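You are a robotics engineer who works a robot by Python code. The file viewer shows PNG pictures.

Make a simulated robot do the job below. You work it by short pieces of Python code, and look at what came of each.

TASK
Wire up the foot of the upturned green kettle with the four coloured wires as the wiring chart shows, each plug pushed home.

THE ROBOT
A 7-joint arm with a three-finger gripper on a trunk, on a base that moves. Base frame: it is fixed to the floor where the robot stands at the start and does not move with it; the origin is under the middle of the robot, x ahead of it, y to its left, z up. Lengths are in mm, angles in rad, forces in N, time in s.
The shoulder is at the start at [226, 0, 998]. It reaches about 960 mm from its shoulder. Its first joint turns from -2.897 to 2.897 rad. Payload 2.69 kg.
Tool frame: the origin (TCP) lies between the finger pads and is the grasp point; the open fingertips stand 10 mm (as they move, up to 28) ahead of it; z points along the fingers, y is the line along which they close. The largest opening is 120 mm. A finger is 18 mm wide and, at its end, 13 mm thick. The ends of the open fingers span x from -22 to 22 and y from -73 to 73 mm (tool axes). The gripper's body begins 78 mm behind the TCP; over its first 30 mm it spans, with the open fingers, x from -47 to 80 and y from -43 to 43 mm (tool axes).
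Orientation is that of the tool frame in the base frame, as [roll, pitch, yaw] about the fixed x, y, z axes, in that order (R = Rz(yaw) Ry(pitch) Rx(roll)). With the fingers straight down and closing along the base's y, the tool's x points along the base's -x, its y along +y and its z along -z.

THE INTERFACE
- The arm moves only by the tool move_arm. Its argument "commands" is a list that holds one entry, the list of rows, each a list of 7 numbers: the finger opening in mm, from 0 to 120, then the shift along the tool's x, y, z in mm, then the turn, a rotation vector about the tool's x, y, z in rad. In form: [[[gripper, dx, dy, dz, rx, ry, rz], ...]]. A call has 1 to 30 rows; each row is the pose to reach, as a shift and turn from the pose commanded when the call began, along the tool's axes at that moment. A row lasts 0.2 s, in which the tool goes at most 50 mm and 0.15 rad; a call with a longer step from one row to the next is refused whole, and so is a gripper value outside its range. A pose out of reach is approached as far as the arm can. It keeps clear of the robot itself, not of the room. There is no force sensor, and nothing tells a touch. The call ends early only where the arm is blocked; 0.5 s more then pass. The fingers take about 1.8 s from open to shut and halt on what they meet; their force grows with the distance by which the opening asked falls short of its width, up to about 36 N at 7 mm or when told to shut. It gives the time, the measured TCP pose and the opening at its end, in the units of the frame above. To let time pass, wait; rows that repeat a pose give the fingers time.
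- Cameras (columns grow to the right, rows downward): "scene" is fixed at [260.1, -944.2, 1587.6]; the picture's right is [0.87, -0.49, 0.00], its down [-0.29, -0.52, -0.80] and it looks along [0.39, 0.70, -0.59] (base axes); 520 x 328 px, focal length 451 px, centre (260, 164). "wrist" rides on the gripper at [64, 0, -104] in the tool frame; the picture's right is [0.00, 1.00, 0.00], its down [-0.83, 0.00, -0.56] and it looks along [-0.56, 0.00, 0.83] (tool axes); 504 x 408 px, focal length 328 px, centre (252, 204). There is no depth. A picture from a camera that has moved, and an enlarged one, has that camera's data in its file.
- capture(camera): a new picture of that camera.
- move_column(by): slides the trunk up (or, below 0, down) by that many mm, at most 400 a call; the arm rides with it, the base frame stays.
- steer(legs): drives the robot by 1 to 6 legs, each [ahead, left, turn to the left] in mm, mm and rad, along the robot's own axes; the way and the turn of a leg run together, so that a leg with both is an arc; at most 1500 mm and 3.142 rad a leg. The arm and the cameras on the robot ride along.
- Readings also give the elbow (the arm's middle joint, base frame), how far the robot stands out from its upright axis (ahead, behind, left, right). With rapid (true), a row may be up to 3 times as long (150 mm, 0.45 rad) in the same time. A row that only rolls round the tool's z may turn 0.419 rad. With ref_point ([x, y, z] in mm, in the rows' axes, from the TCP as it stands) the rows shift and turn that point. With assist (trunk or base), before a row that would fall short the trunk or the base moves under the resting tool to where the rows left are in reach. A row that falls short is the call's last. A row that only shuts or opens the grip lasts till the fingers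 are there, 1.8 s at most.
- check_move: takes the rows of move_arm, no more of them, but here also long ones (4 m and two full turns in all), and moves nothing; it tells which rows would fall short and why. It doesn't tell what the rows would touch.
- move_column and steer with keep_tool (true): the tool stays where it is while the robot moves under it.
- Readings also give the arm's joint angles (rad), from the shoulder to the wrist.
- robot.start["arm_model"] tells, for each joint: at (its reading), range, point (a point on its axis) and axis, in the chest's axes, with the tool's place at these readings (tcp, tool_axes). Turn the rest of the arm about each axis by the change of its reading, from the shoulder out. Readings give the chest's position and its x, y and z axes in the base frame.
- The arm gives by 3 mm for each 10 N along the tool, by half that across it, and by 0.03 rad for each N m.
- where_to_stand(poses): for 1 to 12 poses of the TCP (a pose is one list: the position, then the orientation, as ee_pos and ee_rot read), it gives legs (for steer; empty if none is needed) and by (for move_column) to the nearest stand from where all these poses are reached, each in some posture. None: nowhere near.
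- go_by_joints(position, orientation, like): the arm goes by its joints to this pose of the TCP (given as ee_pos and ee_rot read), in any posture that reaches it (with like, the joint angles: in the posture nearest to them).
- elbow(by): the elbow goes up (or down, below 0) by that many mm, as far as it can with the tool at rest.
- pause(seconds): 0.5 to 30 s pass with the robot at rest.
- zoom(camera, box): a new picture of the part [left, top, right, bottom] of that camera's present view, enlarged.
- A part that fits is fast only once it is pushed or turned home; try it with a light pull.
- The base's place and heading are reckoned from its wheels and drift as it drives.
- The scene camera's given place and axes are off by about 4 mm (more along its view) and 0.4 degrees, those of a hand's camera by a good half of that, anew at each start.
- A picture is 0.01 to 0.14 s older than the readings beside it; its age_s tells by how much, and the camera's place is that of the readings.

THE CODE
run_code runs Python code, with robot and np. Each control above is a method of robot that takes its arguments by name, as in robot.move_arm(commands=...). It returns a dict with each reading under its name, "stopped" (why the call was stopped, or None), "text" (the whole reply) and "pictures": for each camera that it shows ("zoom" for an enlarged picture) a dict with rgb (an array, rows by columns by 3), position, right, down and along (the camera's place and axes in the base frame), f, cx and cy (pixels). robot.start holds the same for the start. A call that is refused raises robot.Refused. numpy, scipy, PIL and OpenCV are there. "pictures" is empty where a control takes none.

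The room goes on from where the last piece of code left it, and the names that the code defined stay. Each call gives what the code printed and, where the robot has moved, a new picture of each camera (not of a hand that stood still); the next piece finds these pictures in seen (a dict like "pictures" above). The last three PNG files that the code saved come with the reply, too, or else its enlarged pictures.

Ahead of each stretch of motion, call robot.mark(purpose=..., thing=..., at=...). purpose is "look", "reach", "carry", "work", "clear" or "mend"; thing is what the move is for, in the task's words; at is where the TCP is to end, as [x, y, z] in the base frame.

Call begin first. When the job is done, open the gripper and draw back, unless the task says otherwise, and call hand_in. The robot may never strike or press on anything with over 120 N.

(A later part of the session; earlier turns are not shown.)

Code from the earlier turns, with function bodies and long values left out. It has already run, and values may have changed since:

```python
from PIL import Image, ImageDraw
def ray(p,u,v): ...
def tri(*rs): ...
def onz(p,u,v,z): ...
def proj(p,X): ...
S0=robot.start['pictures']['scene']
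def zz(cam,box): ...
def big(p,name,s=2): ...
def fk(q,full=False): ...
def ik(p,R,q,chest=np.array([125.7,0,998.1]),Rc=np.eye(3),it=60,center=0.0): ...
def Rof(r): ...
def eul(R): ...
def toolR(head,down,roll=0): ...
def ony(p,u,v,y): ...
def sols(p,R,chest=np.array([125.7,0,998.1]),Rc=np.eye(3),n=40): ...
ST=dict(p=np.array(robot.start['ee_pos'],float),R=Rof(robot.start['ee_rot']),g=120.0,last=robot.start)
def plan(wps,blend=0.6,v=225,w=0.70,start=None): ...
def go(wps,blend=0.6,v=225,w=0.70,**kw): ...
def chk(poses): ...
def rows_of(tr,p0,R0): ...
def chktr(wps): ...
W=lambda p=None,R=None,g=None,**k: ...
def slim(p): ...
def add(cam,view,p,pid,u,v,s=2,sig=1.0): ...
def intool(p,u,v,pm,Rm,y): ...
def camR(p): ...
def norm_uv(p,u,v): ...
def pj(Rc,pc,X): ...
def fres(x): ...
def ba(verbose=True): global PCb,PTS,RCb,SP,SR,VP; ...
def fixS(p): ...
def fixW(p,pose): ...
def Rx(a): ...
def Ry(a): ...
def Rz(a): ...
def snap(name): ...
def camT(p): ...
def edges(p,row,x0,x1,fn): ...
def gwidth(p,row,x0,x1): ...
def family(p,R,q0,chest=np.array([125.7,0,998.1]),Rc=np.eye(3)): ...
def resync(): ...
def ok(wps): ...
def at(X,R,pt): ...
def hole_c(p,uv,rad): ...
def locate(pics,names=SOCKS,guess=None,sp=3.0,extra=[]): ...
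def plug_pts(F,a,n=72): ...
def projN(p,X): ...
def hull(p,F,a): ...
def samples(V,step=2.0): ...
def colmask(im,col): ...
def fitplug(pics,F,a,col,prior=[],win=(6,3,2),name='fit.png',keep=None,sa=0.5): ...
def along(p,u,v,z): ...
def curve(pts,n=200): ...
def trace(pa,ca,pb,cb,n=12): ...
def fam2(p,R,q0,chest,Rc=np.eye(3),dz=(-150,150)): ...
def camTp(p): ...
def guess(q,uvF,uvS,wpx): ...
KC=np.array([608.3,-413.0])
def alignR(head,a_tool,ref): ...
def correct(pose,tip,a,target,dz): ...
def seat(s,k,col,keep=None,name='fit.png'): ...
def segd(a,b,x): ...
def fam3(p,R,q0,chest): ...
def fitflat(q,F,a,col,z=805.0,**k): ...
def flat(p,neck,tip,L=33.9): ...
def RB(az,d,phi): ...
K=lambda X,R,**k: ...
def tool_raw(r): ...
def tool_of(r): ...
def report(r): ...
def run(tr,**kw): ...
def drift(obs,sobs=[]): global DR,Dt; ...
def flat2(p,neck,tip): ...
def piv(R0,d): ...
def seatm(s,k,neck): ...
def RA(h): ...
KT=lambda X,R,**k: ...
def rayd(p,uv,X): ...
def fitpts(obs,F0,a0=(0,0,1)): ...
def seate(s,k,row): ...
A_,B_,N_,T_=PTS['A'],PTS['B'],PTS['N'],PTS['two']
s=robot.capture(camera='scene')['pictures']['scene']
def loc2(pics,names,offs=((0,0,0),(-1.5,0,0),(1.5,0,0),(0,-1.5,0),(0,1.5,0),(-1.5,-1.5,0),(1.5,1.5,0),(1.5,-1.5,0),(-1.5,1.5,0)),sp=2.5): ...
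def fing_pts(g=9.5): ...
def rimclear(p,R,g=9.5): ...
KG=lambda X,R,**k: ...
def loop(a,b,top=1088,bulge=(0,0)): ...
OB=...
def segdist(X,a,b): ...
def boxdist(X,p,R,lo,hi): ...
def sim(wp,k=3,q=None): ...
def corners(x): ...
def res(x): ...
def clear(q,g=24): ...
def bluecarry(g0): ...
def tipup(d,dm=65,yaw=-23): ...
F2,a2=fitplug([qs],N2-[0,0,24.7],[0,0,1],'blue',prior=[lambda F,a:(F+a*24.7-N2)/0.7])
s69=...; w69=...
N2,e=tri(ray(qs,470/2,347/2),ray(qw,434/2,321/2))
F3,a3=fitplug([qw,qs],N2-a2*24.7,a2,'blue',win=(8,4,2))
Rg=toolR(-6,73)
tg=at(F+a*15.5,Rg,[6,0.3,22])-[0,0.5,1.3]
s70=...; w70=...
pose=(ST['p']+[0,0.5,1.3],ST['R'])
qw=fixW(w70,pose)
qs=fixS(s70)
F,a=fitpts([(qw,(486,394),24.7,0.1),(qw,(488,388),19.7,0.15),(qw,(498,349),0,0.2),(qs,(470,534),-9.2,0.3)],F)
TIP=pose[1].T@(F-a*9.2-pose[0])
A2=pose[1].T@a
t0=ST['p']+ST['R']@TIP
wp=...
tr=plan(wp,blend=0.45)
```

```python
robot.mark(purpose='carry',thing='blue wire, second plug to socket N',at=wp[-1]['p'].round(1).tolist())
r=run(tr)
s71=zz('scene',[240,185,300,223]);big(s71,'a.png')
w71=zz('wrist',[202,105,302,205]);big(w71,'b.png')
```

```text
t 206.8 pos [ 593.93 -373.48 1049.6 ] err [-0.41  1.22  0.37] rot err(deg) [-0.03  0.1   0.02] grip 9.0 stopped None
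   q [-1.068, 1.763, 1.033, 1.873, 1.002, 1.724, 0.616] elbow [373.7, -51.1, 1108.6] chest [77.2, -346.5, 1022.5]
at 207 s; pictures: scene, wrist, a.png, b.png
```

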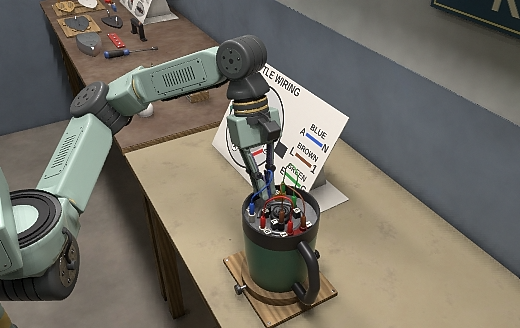

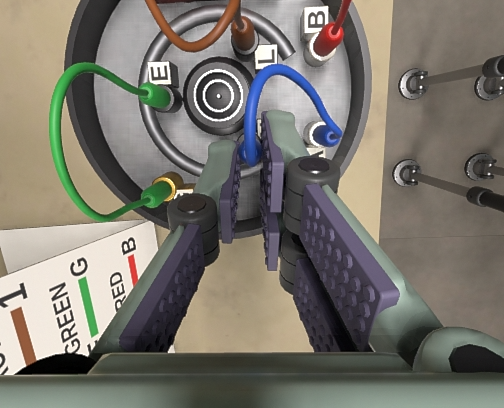

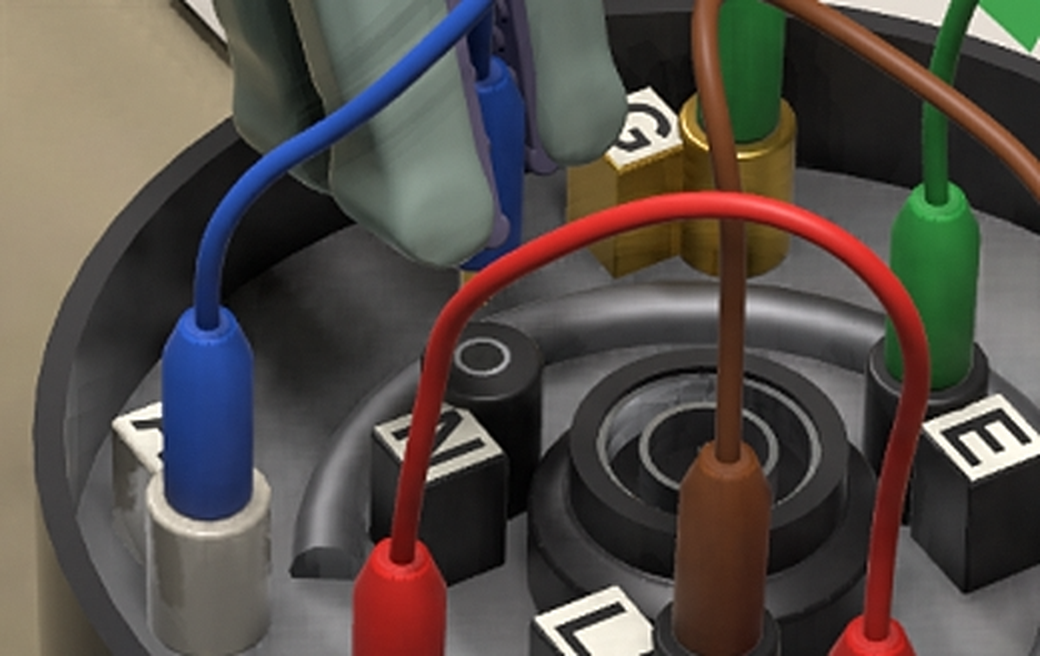

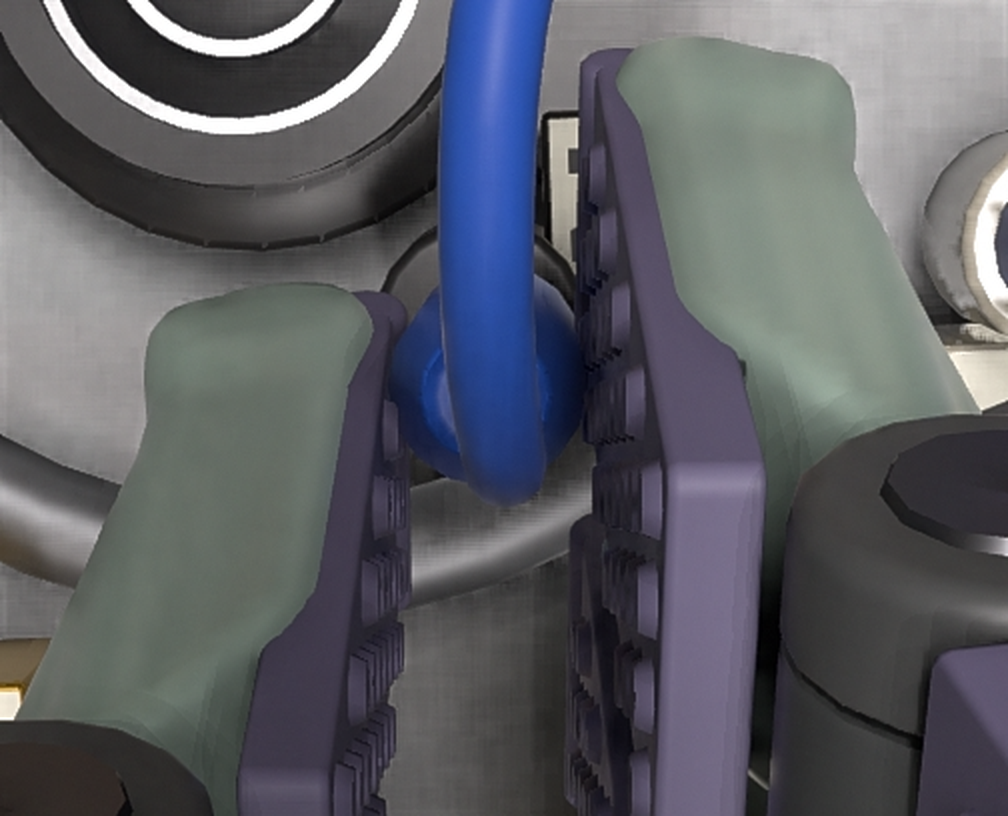

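```python
w71b=zz('wrist',[177,62,261,130]);big(w71b,'b.png')
s71b=zz('scene',[256,186,280,212]);big(s71b,'a.png')
pose=tool_of(ST['last']);print(proj(fixW(w71b,pose),PTS['c'])*2, proj(fixS(s71b),N_)*2)
qw=fixW(w71,pose)
print([ (proj(qw,N_+7*np.array([np.cos(t),np.sin(t),0]))*2).round(0).tolist() for t in np.radians([-32,-62,-92,-122,-152])])
```

```text
[522.22 366.92] [513.9  492.79]
[[397.0, 255.0], [438.0, 213.0], [494.0, 198.0], [550.0, 214.0], [591.0, 256.0]]
at 207 s; pictures: b.png, a.png
```

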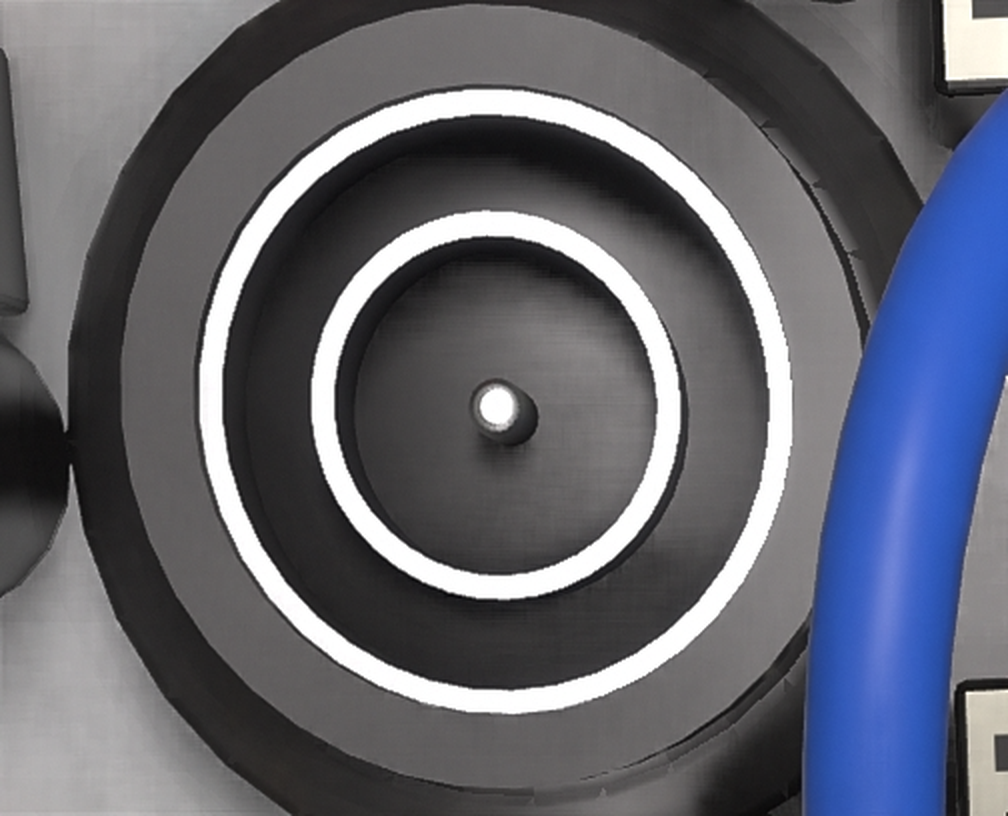

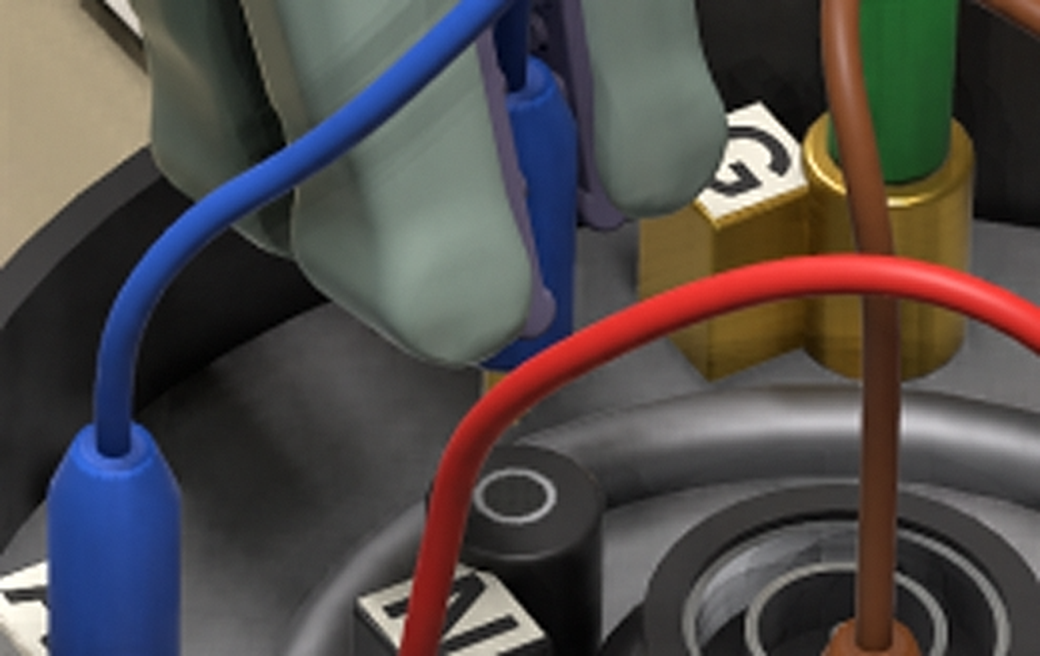

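```python
pose=locate([],extra=[('c',w71b,np.array([496,406])/2)],sp=2);print(pose[0]-ST['p'])
qw=fixW(w71,pose);qs=fixS(s71b)
print([ (proj(qw,N_+7*np.array([np.cos(t),np.sin(t),0]))*2).round(0).tolist() for t in np.radians([-2,-32,-62,-92,-122,-152])])
tipw=pose[0]+pose[1]@TIP;a=pose[1]@A2
print(tipw-N_,a,proj(qs,tipw)*2,proj(qs,tipw+a*33.9)*2)
im=Image.fromarray(s71b['rgb']).resize((1040,656),Image.LANCZOS);d=ImageDraw.Draw(im)
V=hull(qs,tipw+a*9.2,a)[0]*2;d.line([tuple(x) for x in V]+[tuple(V[0])],fill=(255,255,0))
for s_,r_ in [(0,0.5),(2,1.95),(9.2,1.95)]:
    d.line([tuple(proj(qs,tipw+a*s_+r_*np.array([np.cos(t),np.sin(t),0]))*2) for t in np.linspace(0,6.3,30)],fill=(0,255,255))
d.line([tuple(proj(qs,N_+2.9*np.array([np.cos(t),np.sin(t),0]))*2) for t in np.linspace(0,6.3,30)],fill=(0,255,0))
im.save('a.png')
im=Image.fromarray(w71['rgb']).resize((1008,816),Image.LANCZOS);d=ImageDraw.Draw(im)
V=hull(qw,tipw+a*9.2,a)[0]*2;d.line([tuple(x) for x in V]+[tuple(V[0])],fill=(255,255,0))
d.line([tuple(proj(qw,N_+7*np.array([np.cos(t),np.sin(t),0]))*2) for t in np.linspace(0,6.3,40)],fill=(0,255,0));im.save('b.png')
```

```text
locate [('c', [496.0, 406.0])] shift [-1.16 -1.49 -0.03] [-0.01  0.01 -0.01] res [ 0. -0.]
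[-1.58 -0.27  0.34]
[[365.0, 336.0], [379.0, 280.0], [420.0, 238.0], [476.0, 223.0], [532.0, 239.0], [573.0, 281.0]]
[-1.65 -0.3   6.85] [0. 0. 1.] [498.21 435.48] [503.19  95.51]
at 207 s; pictures: a.png, b.png
```

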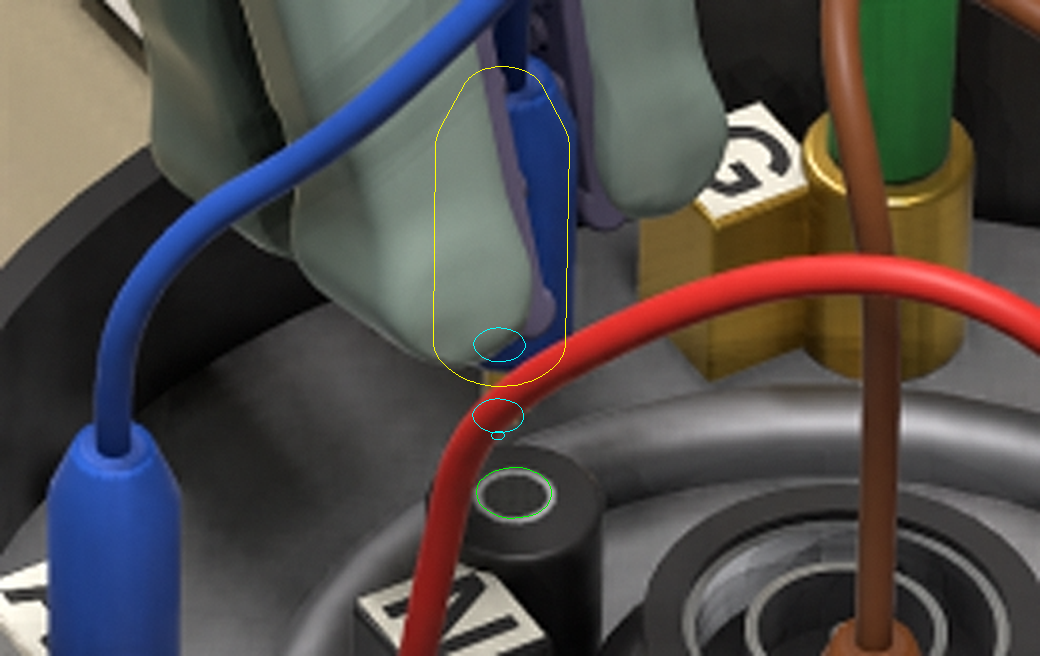

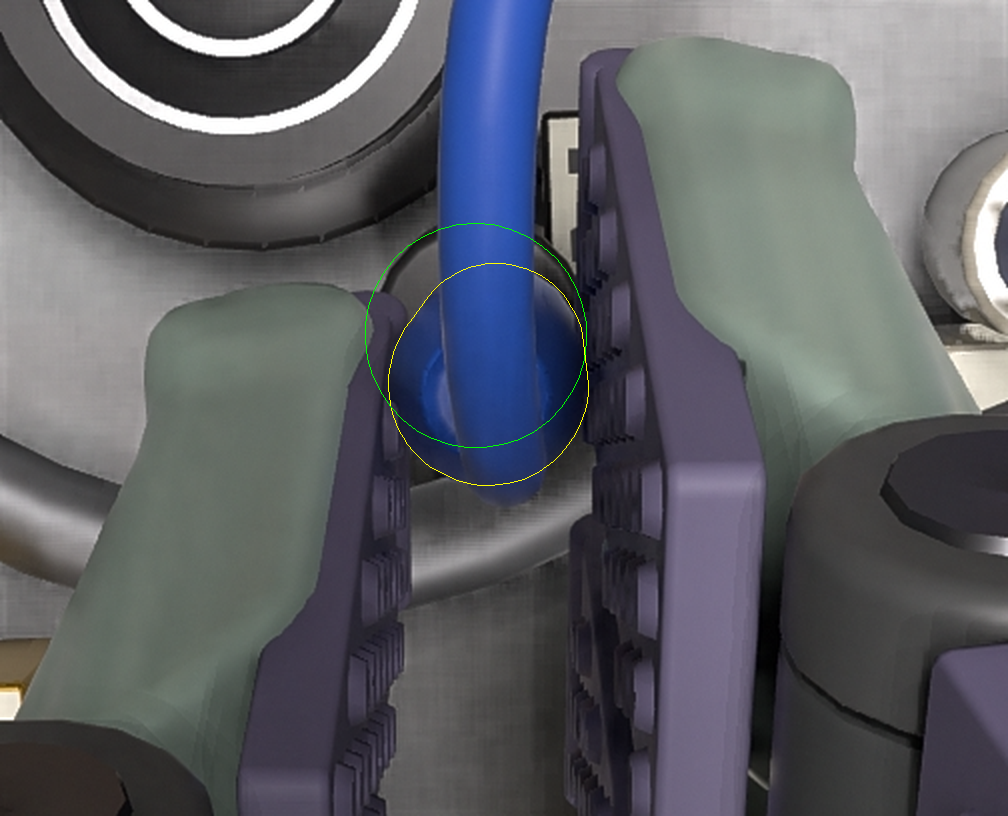

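```python
tipw=N_+[-1.05,-0.2,8.2]
p1=ST['p']+(N_+[0,0,3]-tipw);R1=ST['R'].copy()
wp=[W(p1,R1,v=30),W(p1+[0,-0.2,-9.5],R1,v=15)]
if ok(wp):
    robot.mark(purpose='carry',thing='blue wire, second plug into socket N',at=wp[-1]['p'].round(1).tolist())
    r=go(wp,blend=0.3)
    s72=zz('scene',[256,192,280,218]);big(s72,'a.png')
    w72=zz('wrist',[202,105,302,205]);big(w72,'b.png')
```

```text
6 every row is in reach
rows 6
t 208.4 pos [ 596.03 -373.26 1036.1 ] err [0.63 1.43 1.57] rot err(deg) [-0.2   0.16  0.12] grip 9.0 stopped None
   q [-1.073, 1.742, 1.051, 1.894, 1.023, 1.707, 0.618] elbow [372.0, -50.4, 1102.8] chest [76.9, -346.5, 1022.7]
at 208 s; pictures: scene, wrist, a.png, b.png
```

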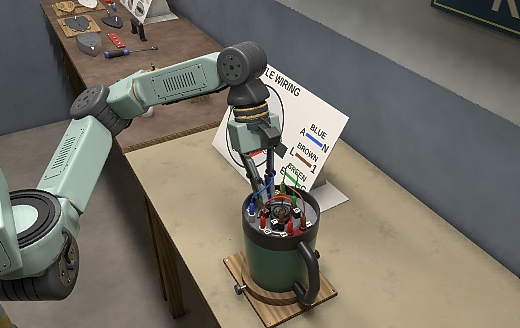

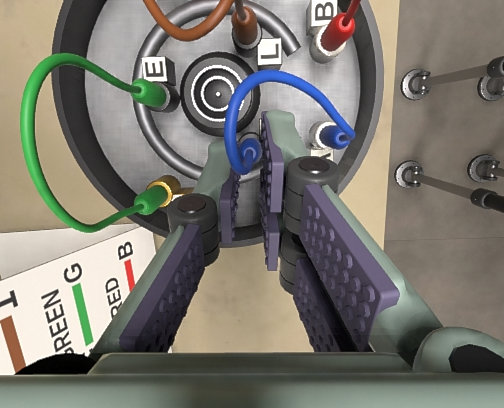

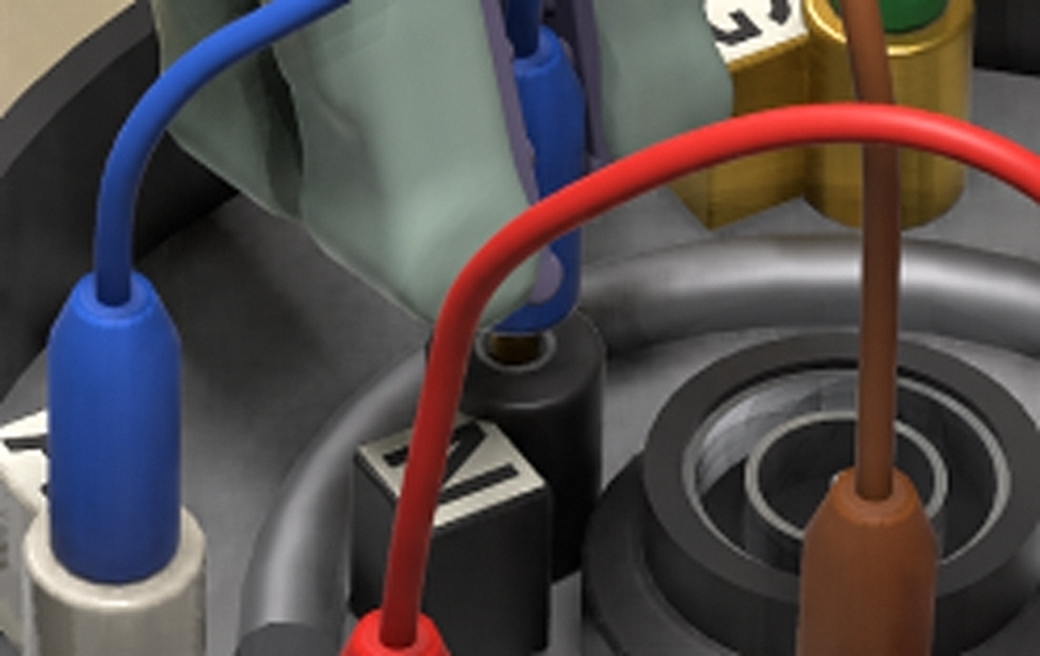

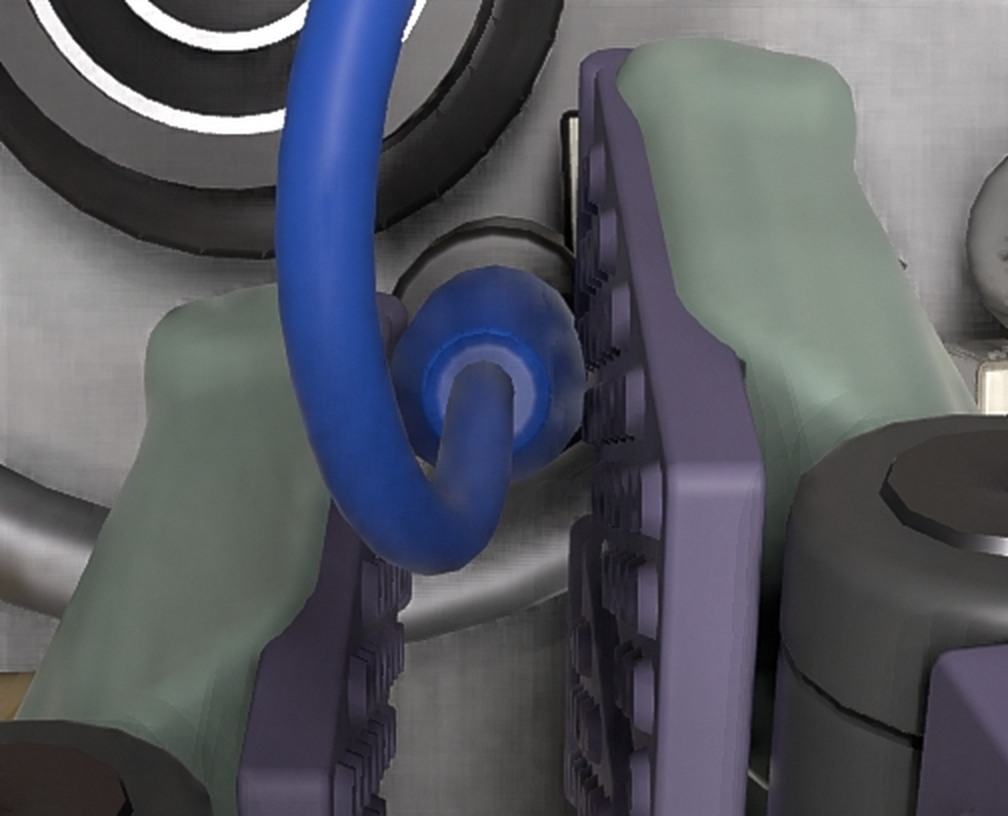

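```python
seate(s72,'N',335)
wp=[W(ST['p']+[0,-0.6,-8.3],v=12)]
robot.mark(purpose='work',thing='press the blue plug home in socket N',at=wp[-1]['p'].round(1).tolist())
r=go(wp,blend=0.3)
s73=zz('scene',[256,192,280,218]);big(s73,'a.png')
w73=zz('wrist',[202,105,302,205]);big(w73,'b.png')
```

```text
N face height 5.0
rows 5
t 209.5 pos [ 594.83 -373.97 1031.8 ] err [-0.56  1.32  5.57] rot err(deg) [-0.2   0.05  0.16] grip 9.0 stopped None
   q [-1.077, 1.733, 1.059, 1.902, 1.031, 1.7, 0.618] elbow [371.5, -47.9, 1096.8] chest [76.7, -346.2, 1022.7]
at 210 s; pictures: scene, wrist, a.png, b.png
```

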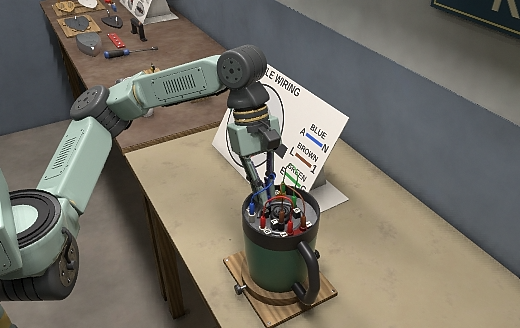

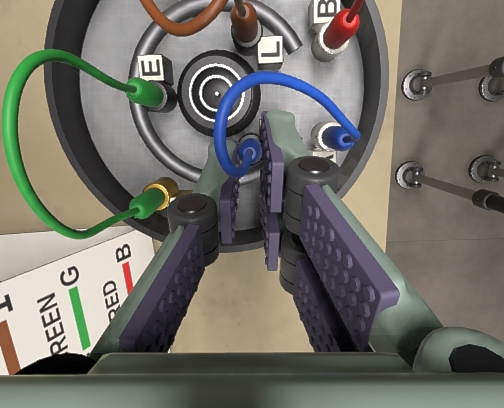

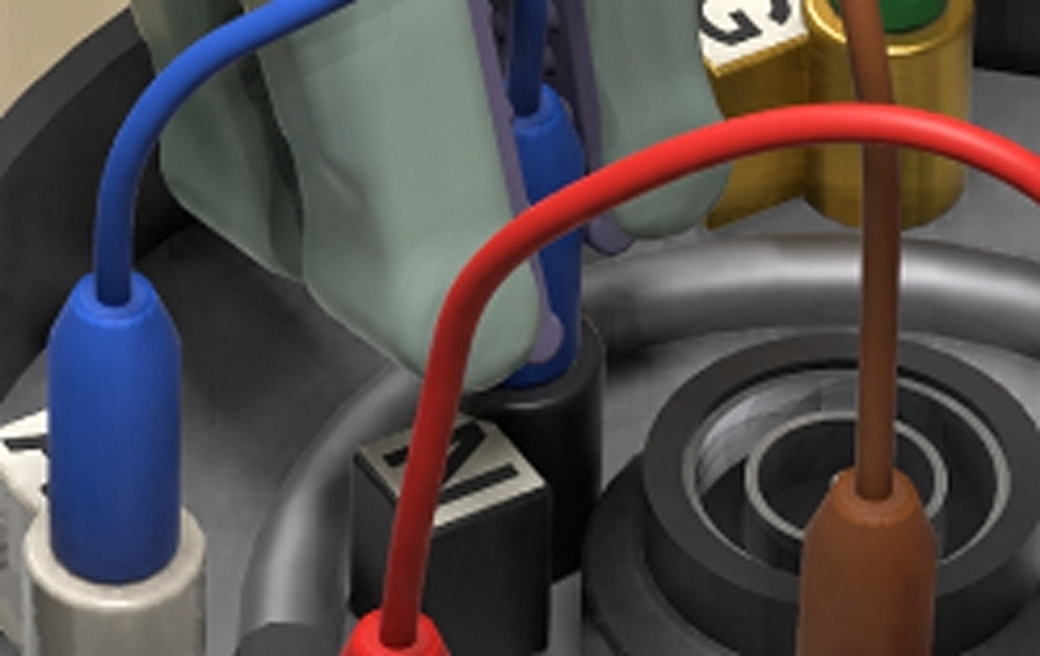

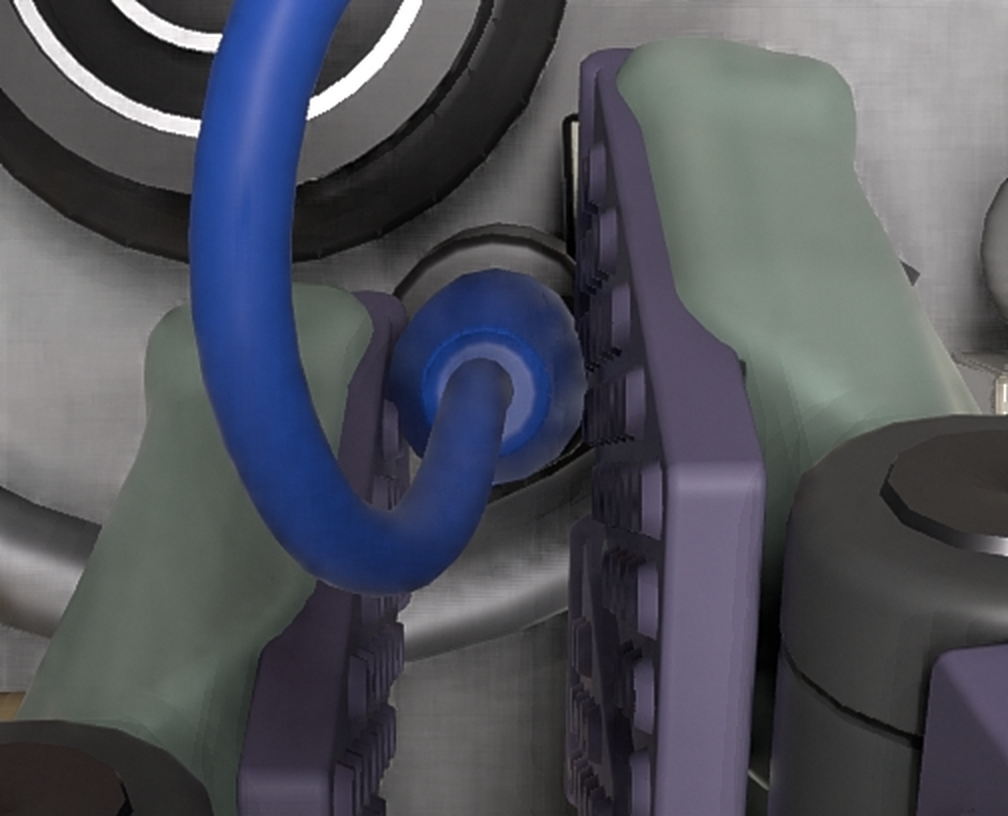

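```python
seate(s73,'N',389)
wp=[W(ST['p']+[0,-0.2,-2.0],v=10)]
robot.mark(purpose='work',thing='press the blue plug home in socket N',at=wp[-1]['p'].round(1).tolist())
r=go(wp,blend=0.2)
s74=zz('scene',[256,192,280,218]);big(s74,'a.png')
```

```text
N face height -0.57
rows 2
t 210.4 pos [ 595.53 -373.67 1029.9 ] err [0.14 1.83 5.67] rot err(deg) [-0.32 -0.11  0.16] grip 9.0 stopped None
   q [-1.079, 1.73, 1.061, 1.906, 1.033, 1.695, 0.618] elbow [372.4, -48.1, 1094.5] chest [77.4, -345.0, 1021.8]
at 210 s; pictures: scene, wrist, a.png
```

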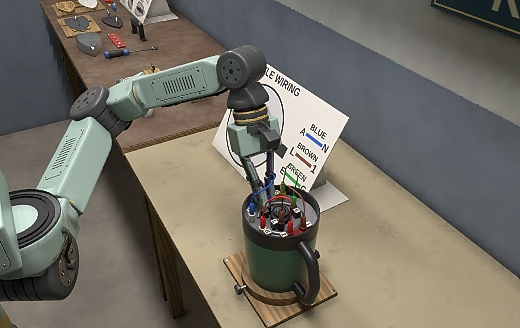

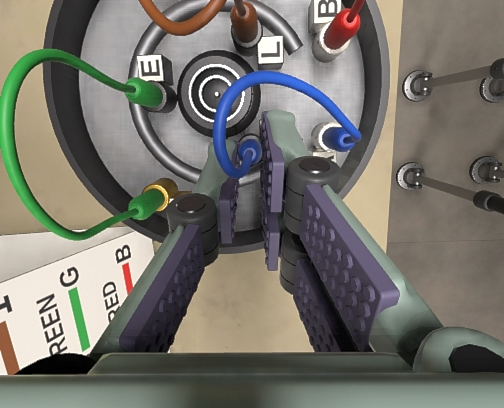

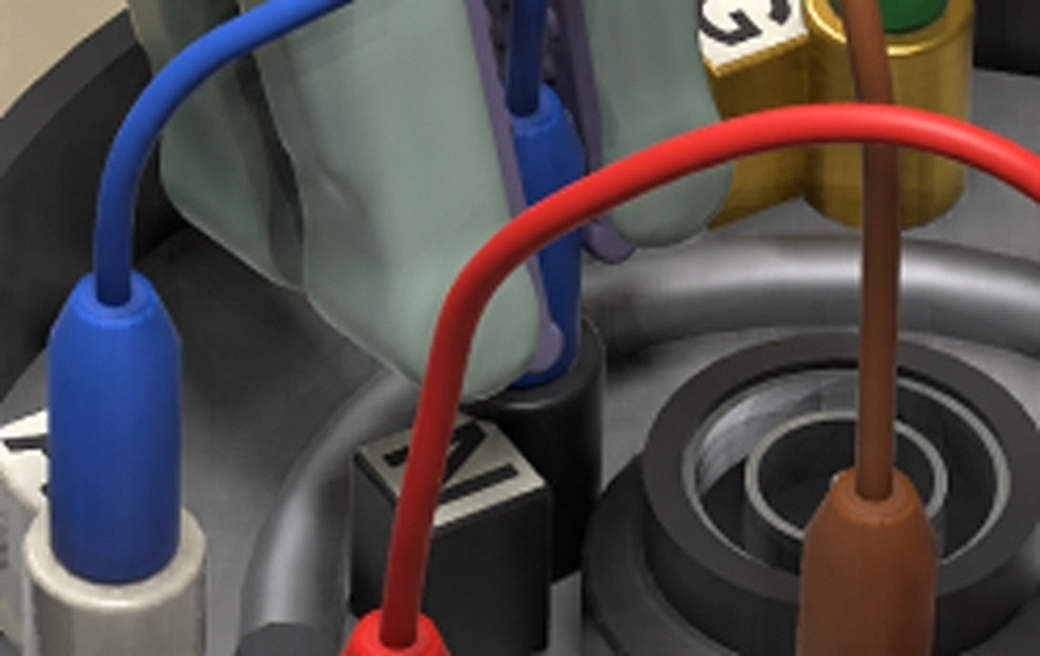

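```python
wp=[W(ST['p']+[0,0.9,6.7],v=15)]
robot.mark(purpose='work',thing='light pull on the blue plug in socket N',at=wp[-1]['p'].round(1).tolist())
r=go(wp,blend=0.2)
s75=zz('scene',[256,192,280,218]);big(s75,'a.png')
```

```text
rows 4
t 211.2 pos [ 595.73 -373.87 1029.7 ] err [ 0.34  0.73 -1.23] rot err(deg) [0.03 0.2  0.04] grip 9.0 stopped None
   q [-1.073, 1.735, 1.061, 1.902, 1.03, 1.702, 0.618] elbow [370.6, -50.2, 1096.0] chest [76.4, -346.0, 1021.8]
at 211 s; pictures: scene, wrist, a.png
```

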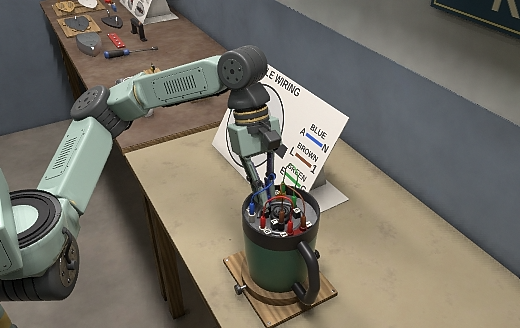

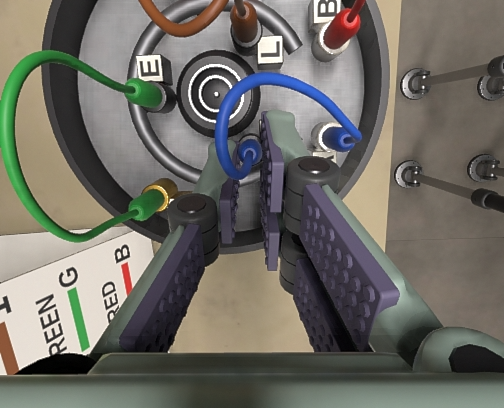

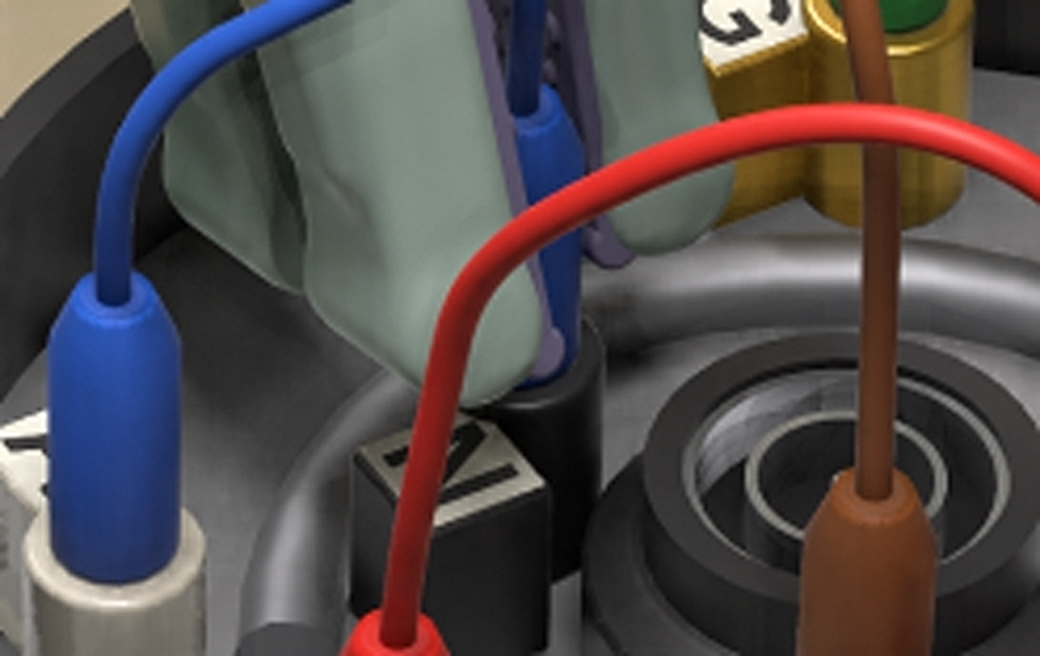

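```python
p0=ST['p'].copy();bk=-np.array([np.cos(np.radians(-92)),np.sin(np.radians(-92)),0])
wp=[W(p0+[0,0,-0.8],g=12,T=0.3),W(p0+[0,0,1.5],g=16,T=0.35),W(p0+bk*13+[0,0,12],v=60),W(p0+bk*45+[0,0,30],v=120),W([585,-290,1095],toolR(-90,60),g=30),W([570,-240,1135],toolR(-85,48),g=80)]
q=sim(wp,2)
if ok(wp):
    robot.mark(purpose='clear',thing='wired kettle foot',at=wp[-1]['p'].round(1).tolist())
    r=go(wp,blend=0.4)
    s76=zz('scene',[235,170,335,245]);big(s76,'a.png')
    s77=zz('scene',[215,50,355,200]);big(s77,'b.png')
```

```text
0 [ 595. -375. 1031.] [-1.08  1.73  1.06  1.9   1.03  1.7   0.62] 0.0 [ 371.  -51. 1097.] [(104, 14), (50, 15), (237, 199), (222, 133), (249, 198), (64, 9)]
2 [ 595. -375. 1031.] [-1.08  1.73  1.06  1.9   1.03  1.7   0.62] 0.0 [ 371.  -51. 1097.] [(104, 12), (50, 13), (237, 197), (222, 133), (249, 198), (64, 6)]
4 [ 596. -370. 1036.] [-1.08  1.74  1.05  1.89  1.03  1.71  0.63] 0.0 [ 369.  -50. 1099.] [(110, 9), (57, 11), (239, 197), (230, 139), (251, 204), (71, 9)]
6 [ 596. -342. 1054.] [-1.12  1.74  1.02  1.84  1.    1.77  0.68] 0.0 [ 358.  -43. 1102.] [(132, 18), (86, 17), (245, 197), (263, 171), (256, 222), (102, 27)]
8 [ 586. -293. 1092.] [-1.21  1.69  0.93  1.74  0.9   1.82  0.74] 0.0 [ 329.  -24. 1086.] [(185, 71), (155, 51), (266, 212), (335, 231), (254, 258), (168, 66)]
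10 [ 572. -246. 1130.] [-1.29  1.63  0.84  1.65  0.79  1.84  0.75] 0.0 [ 300.   -9. 1068.] [(242, 129), (224, 107), (291, 224), (405, 292), (249, 296), (234, 121)]
11 [ 570. -240. 1135.] [-1.3   1.63  0.83  1.64  0.78  1.84  0.75] 0.0 [ 297.   -8. 1065.] [(250, 137), (234, 115), (295, 225), (412, 301), (249, 301), (243, 129)]
11 every row is in reach
Traceback (most recent call last):
  File "code162", line 5, in <module>
    robot.mark(purpose='clear',thing='wired kettle foot',at=wp[-1]['p'].round(1).tolist())
                                                            ^^^^^^^^^^^^^^^^^
AttributeError: 'list' object has no attribute 'round'. Did you mean: 'count'?
at 211 s; pictures: scene, wrist
```

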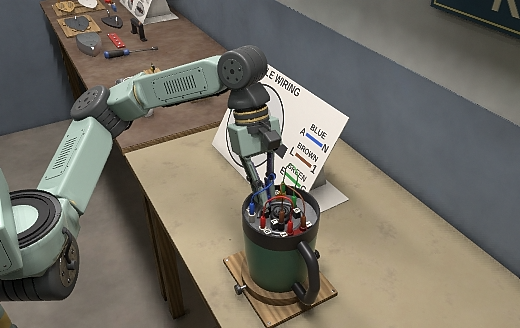

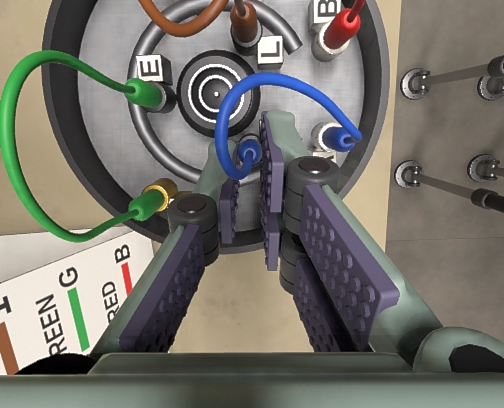

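```python
robot.mark(purpose='clear',thing='wired kettle foot',at=[570,-240,1135])
r=go(wp,blend=0.4)
s76=zz('scene',[235,170,335,245]);big(s76,'a.png')
s77=zz('scene',[215,50,355,200]);big(s77,'b.png')
w76=zz('wrist',[80,20,360,247]);big(w76,'c.png')
```

```text
rows 12
t 214.2 pos [ 569.74 -239.2  1136.4 ] err [-0.26  0.8   1.4 ] rot err(deg) [-0.05 -0.07  0.1 ] grip 79.9 stopped None
   q [-1.339, 1.663, 0.871, 1.639, 0.737, 1.803, 0.782] elbow [286.4, -4.0, 1076.5] chest [76.4, -346.0, 1022.0]
at 214 s; pictures: scene, wrist, a.png, b.png, c.png
```

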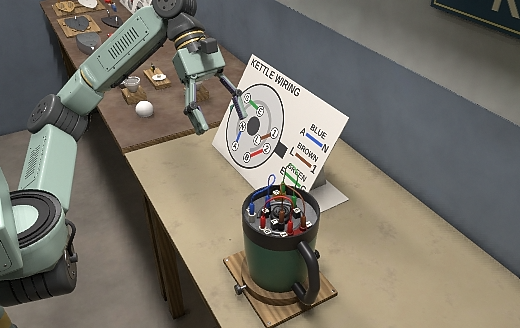

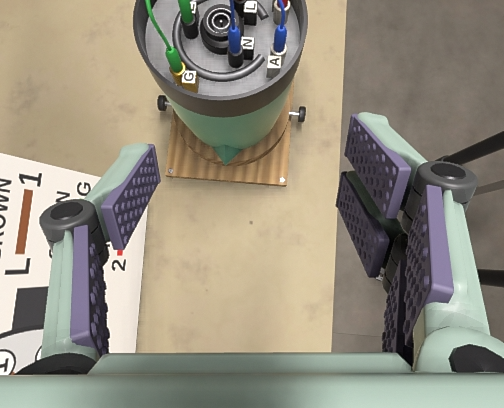

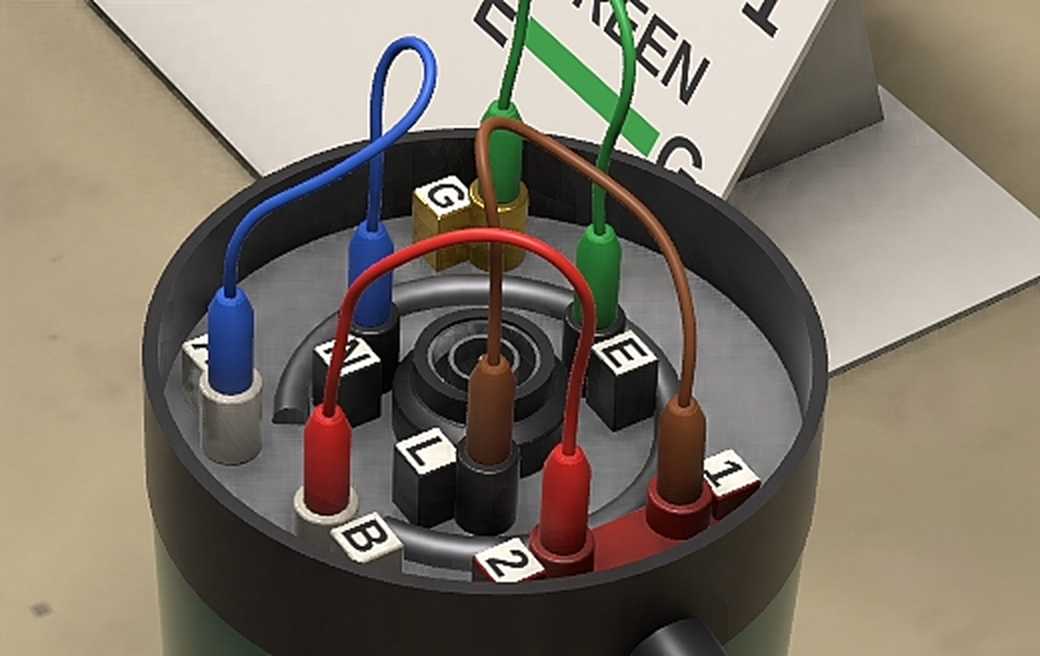

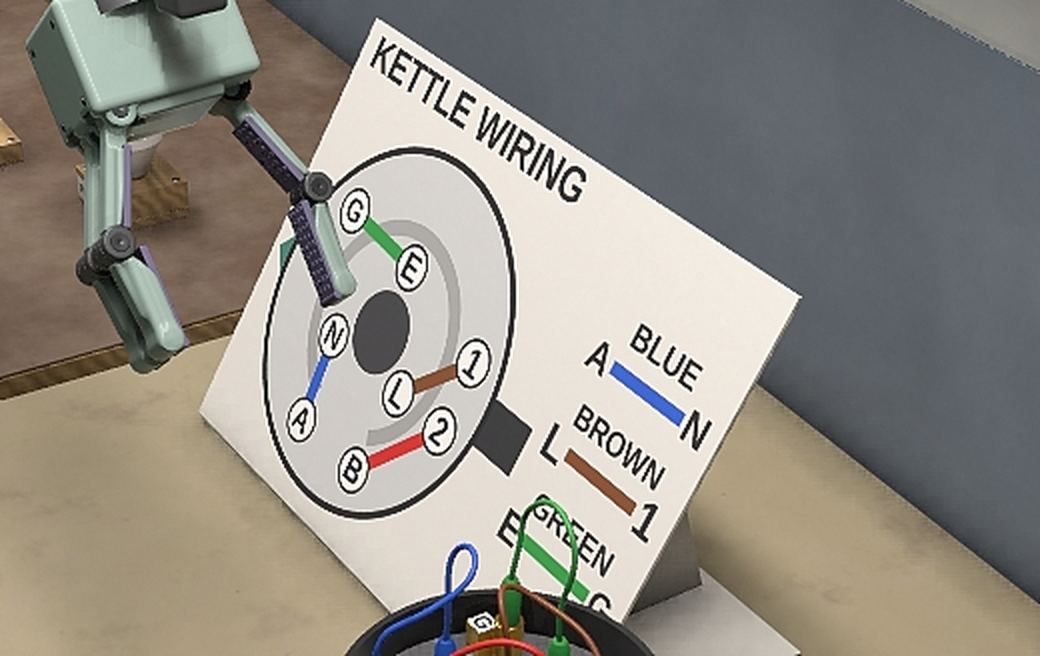

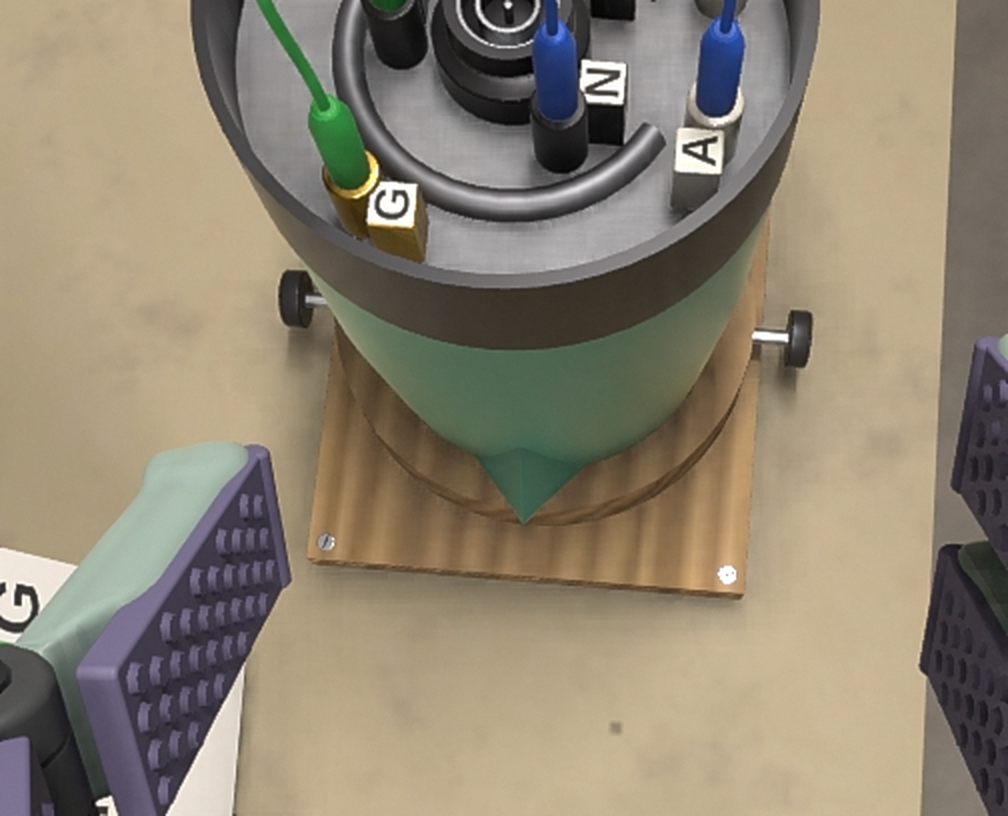

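```python
tiles=[]
for k in ['A','N','B','two','L','one','E','G']:
    u,v=proj(fixS(s),PTS[k]+[0,0,10])
    z=zz('scene',[int(u-43),int(v-27),int(u+43),int(v+27)]);q=fixS(z)
    im=Image.fromarray(z['rgb']).resize((z['rgb'].shape[1]*4,z['rgb'].shape[0]*4),Image.LANCZOS);d=ImageDraw.Draw(im)
    V=hull(q,PTS[k],np.array([0,0,1.]))[0]*4;d.line([tuple(x) for x in V]+[tuple(V[0])],fill=(255,255,0))
    c=V.mean(0);t=im.crop((int(c[0]-130),int(c[1]-240),int(c[0]+130),int(c[1]+240)));ImageDraw.Draw(t).text((5,5),k,fill=(0,255,255));tiles.append(t)
o=Image.new('RGB',(1040,960))
for i,t in enumerate(tiles):o.paste(t,(260*(i%4),480*(i//4)))
o.save('a.png')
now=robot.capture(camera='scene')['pictures']['scene']
o=Image.new('RGB',(1040,1312));o.paste(Image.fromarray(S0['rgb']).resize((1040,656),Image.LANCZOS),(0,0));o.paste(Image.fromarray(now['rgb']).resize((1040,656),Image.LANCZOS),(0,656));o.save('b.png')
```

```text
at 214 s; pictures: a.png, b.png
```

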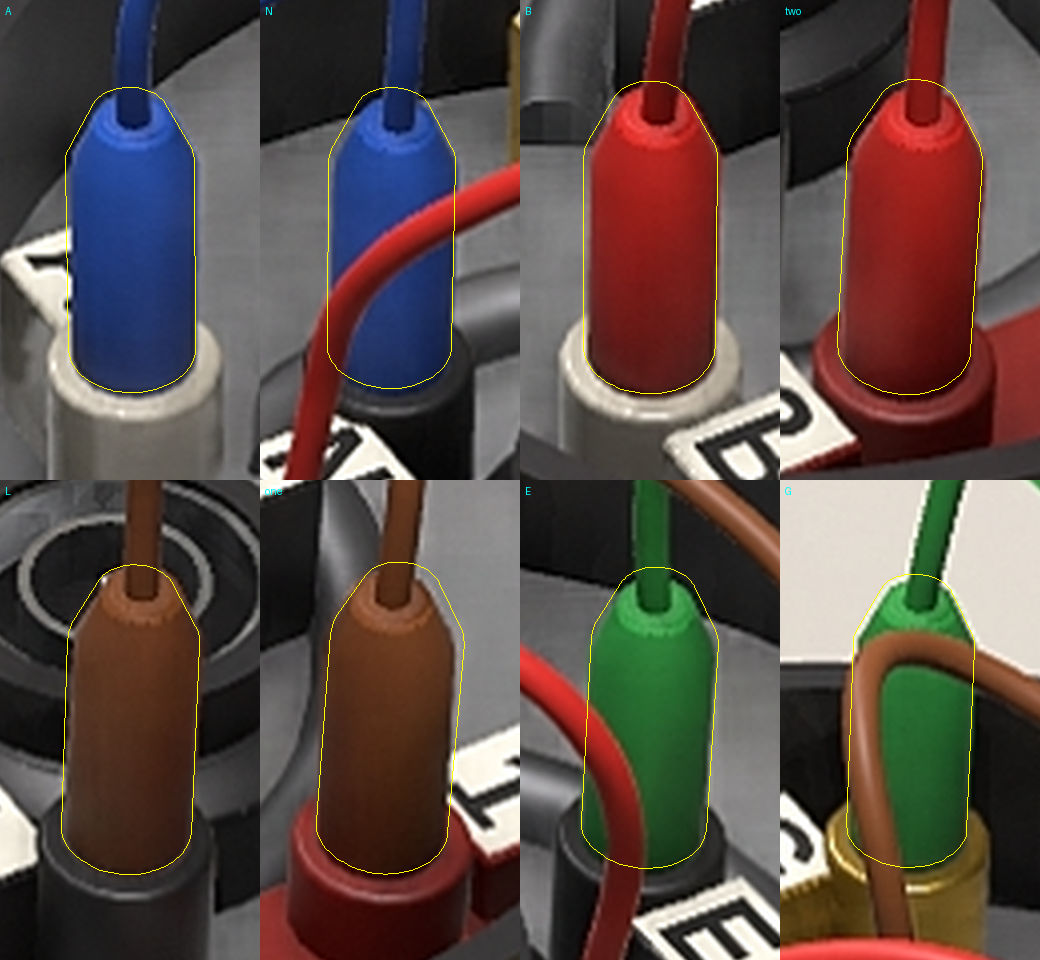

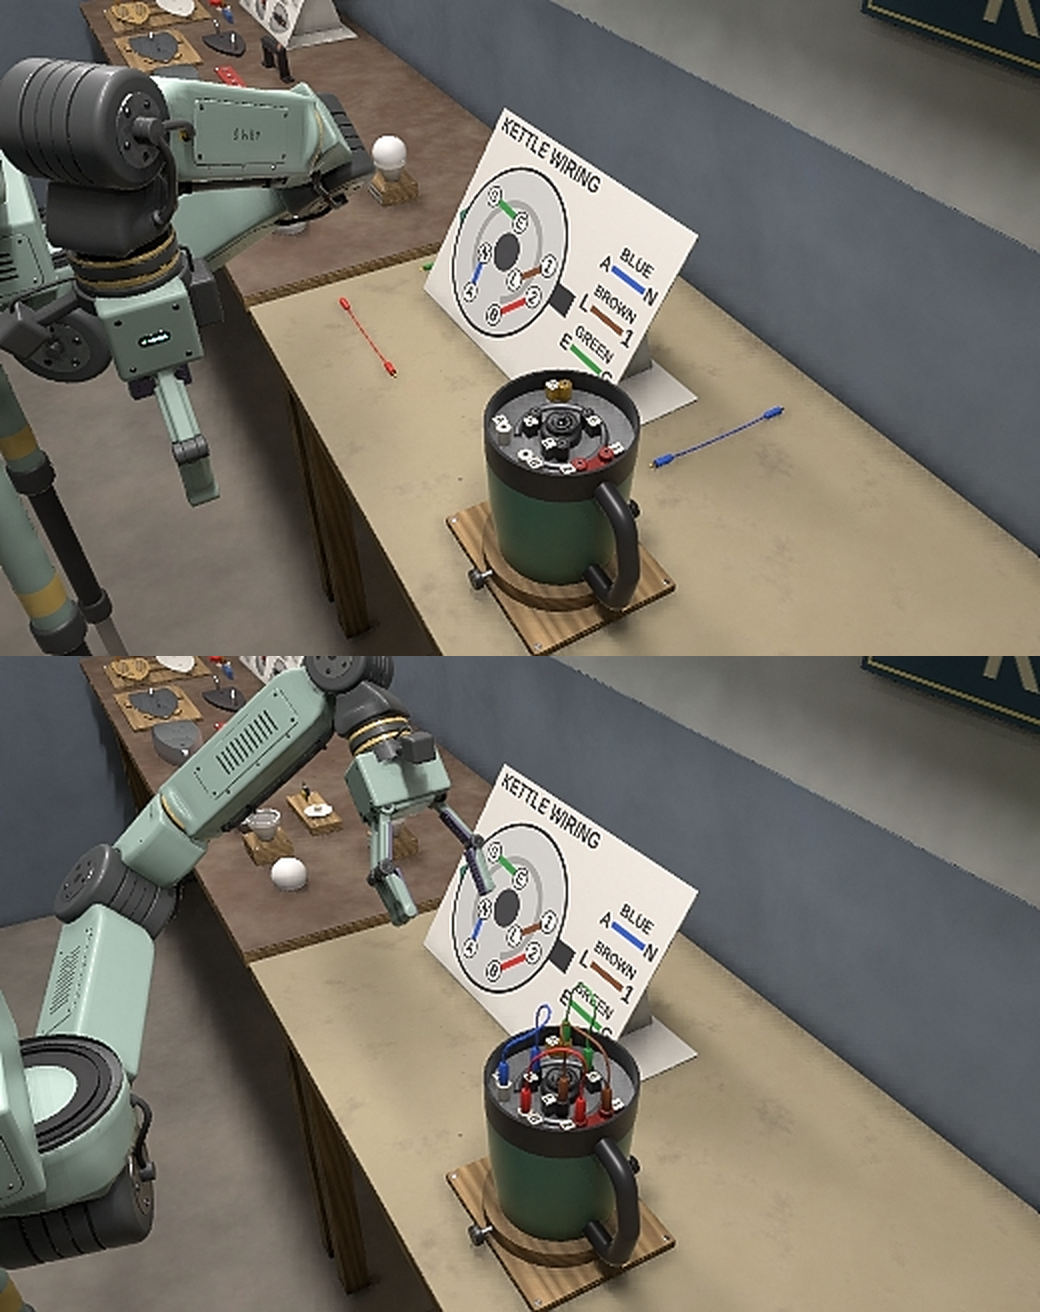

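Request:
hand_in()

```text
Handed in.
```

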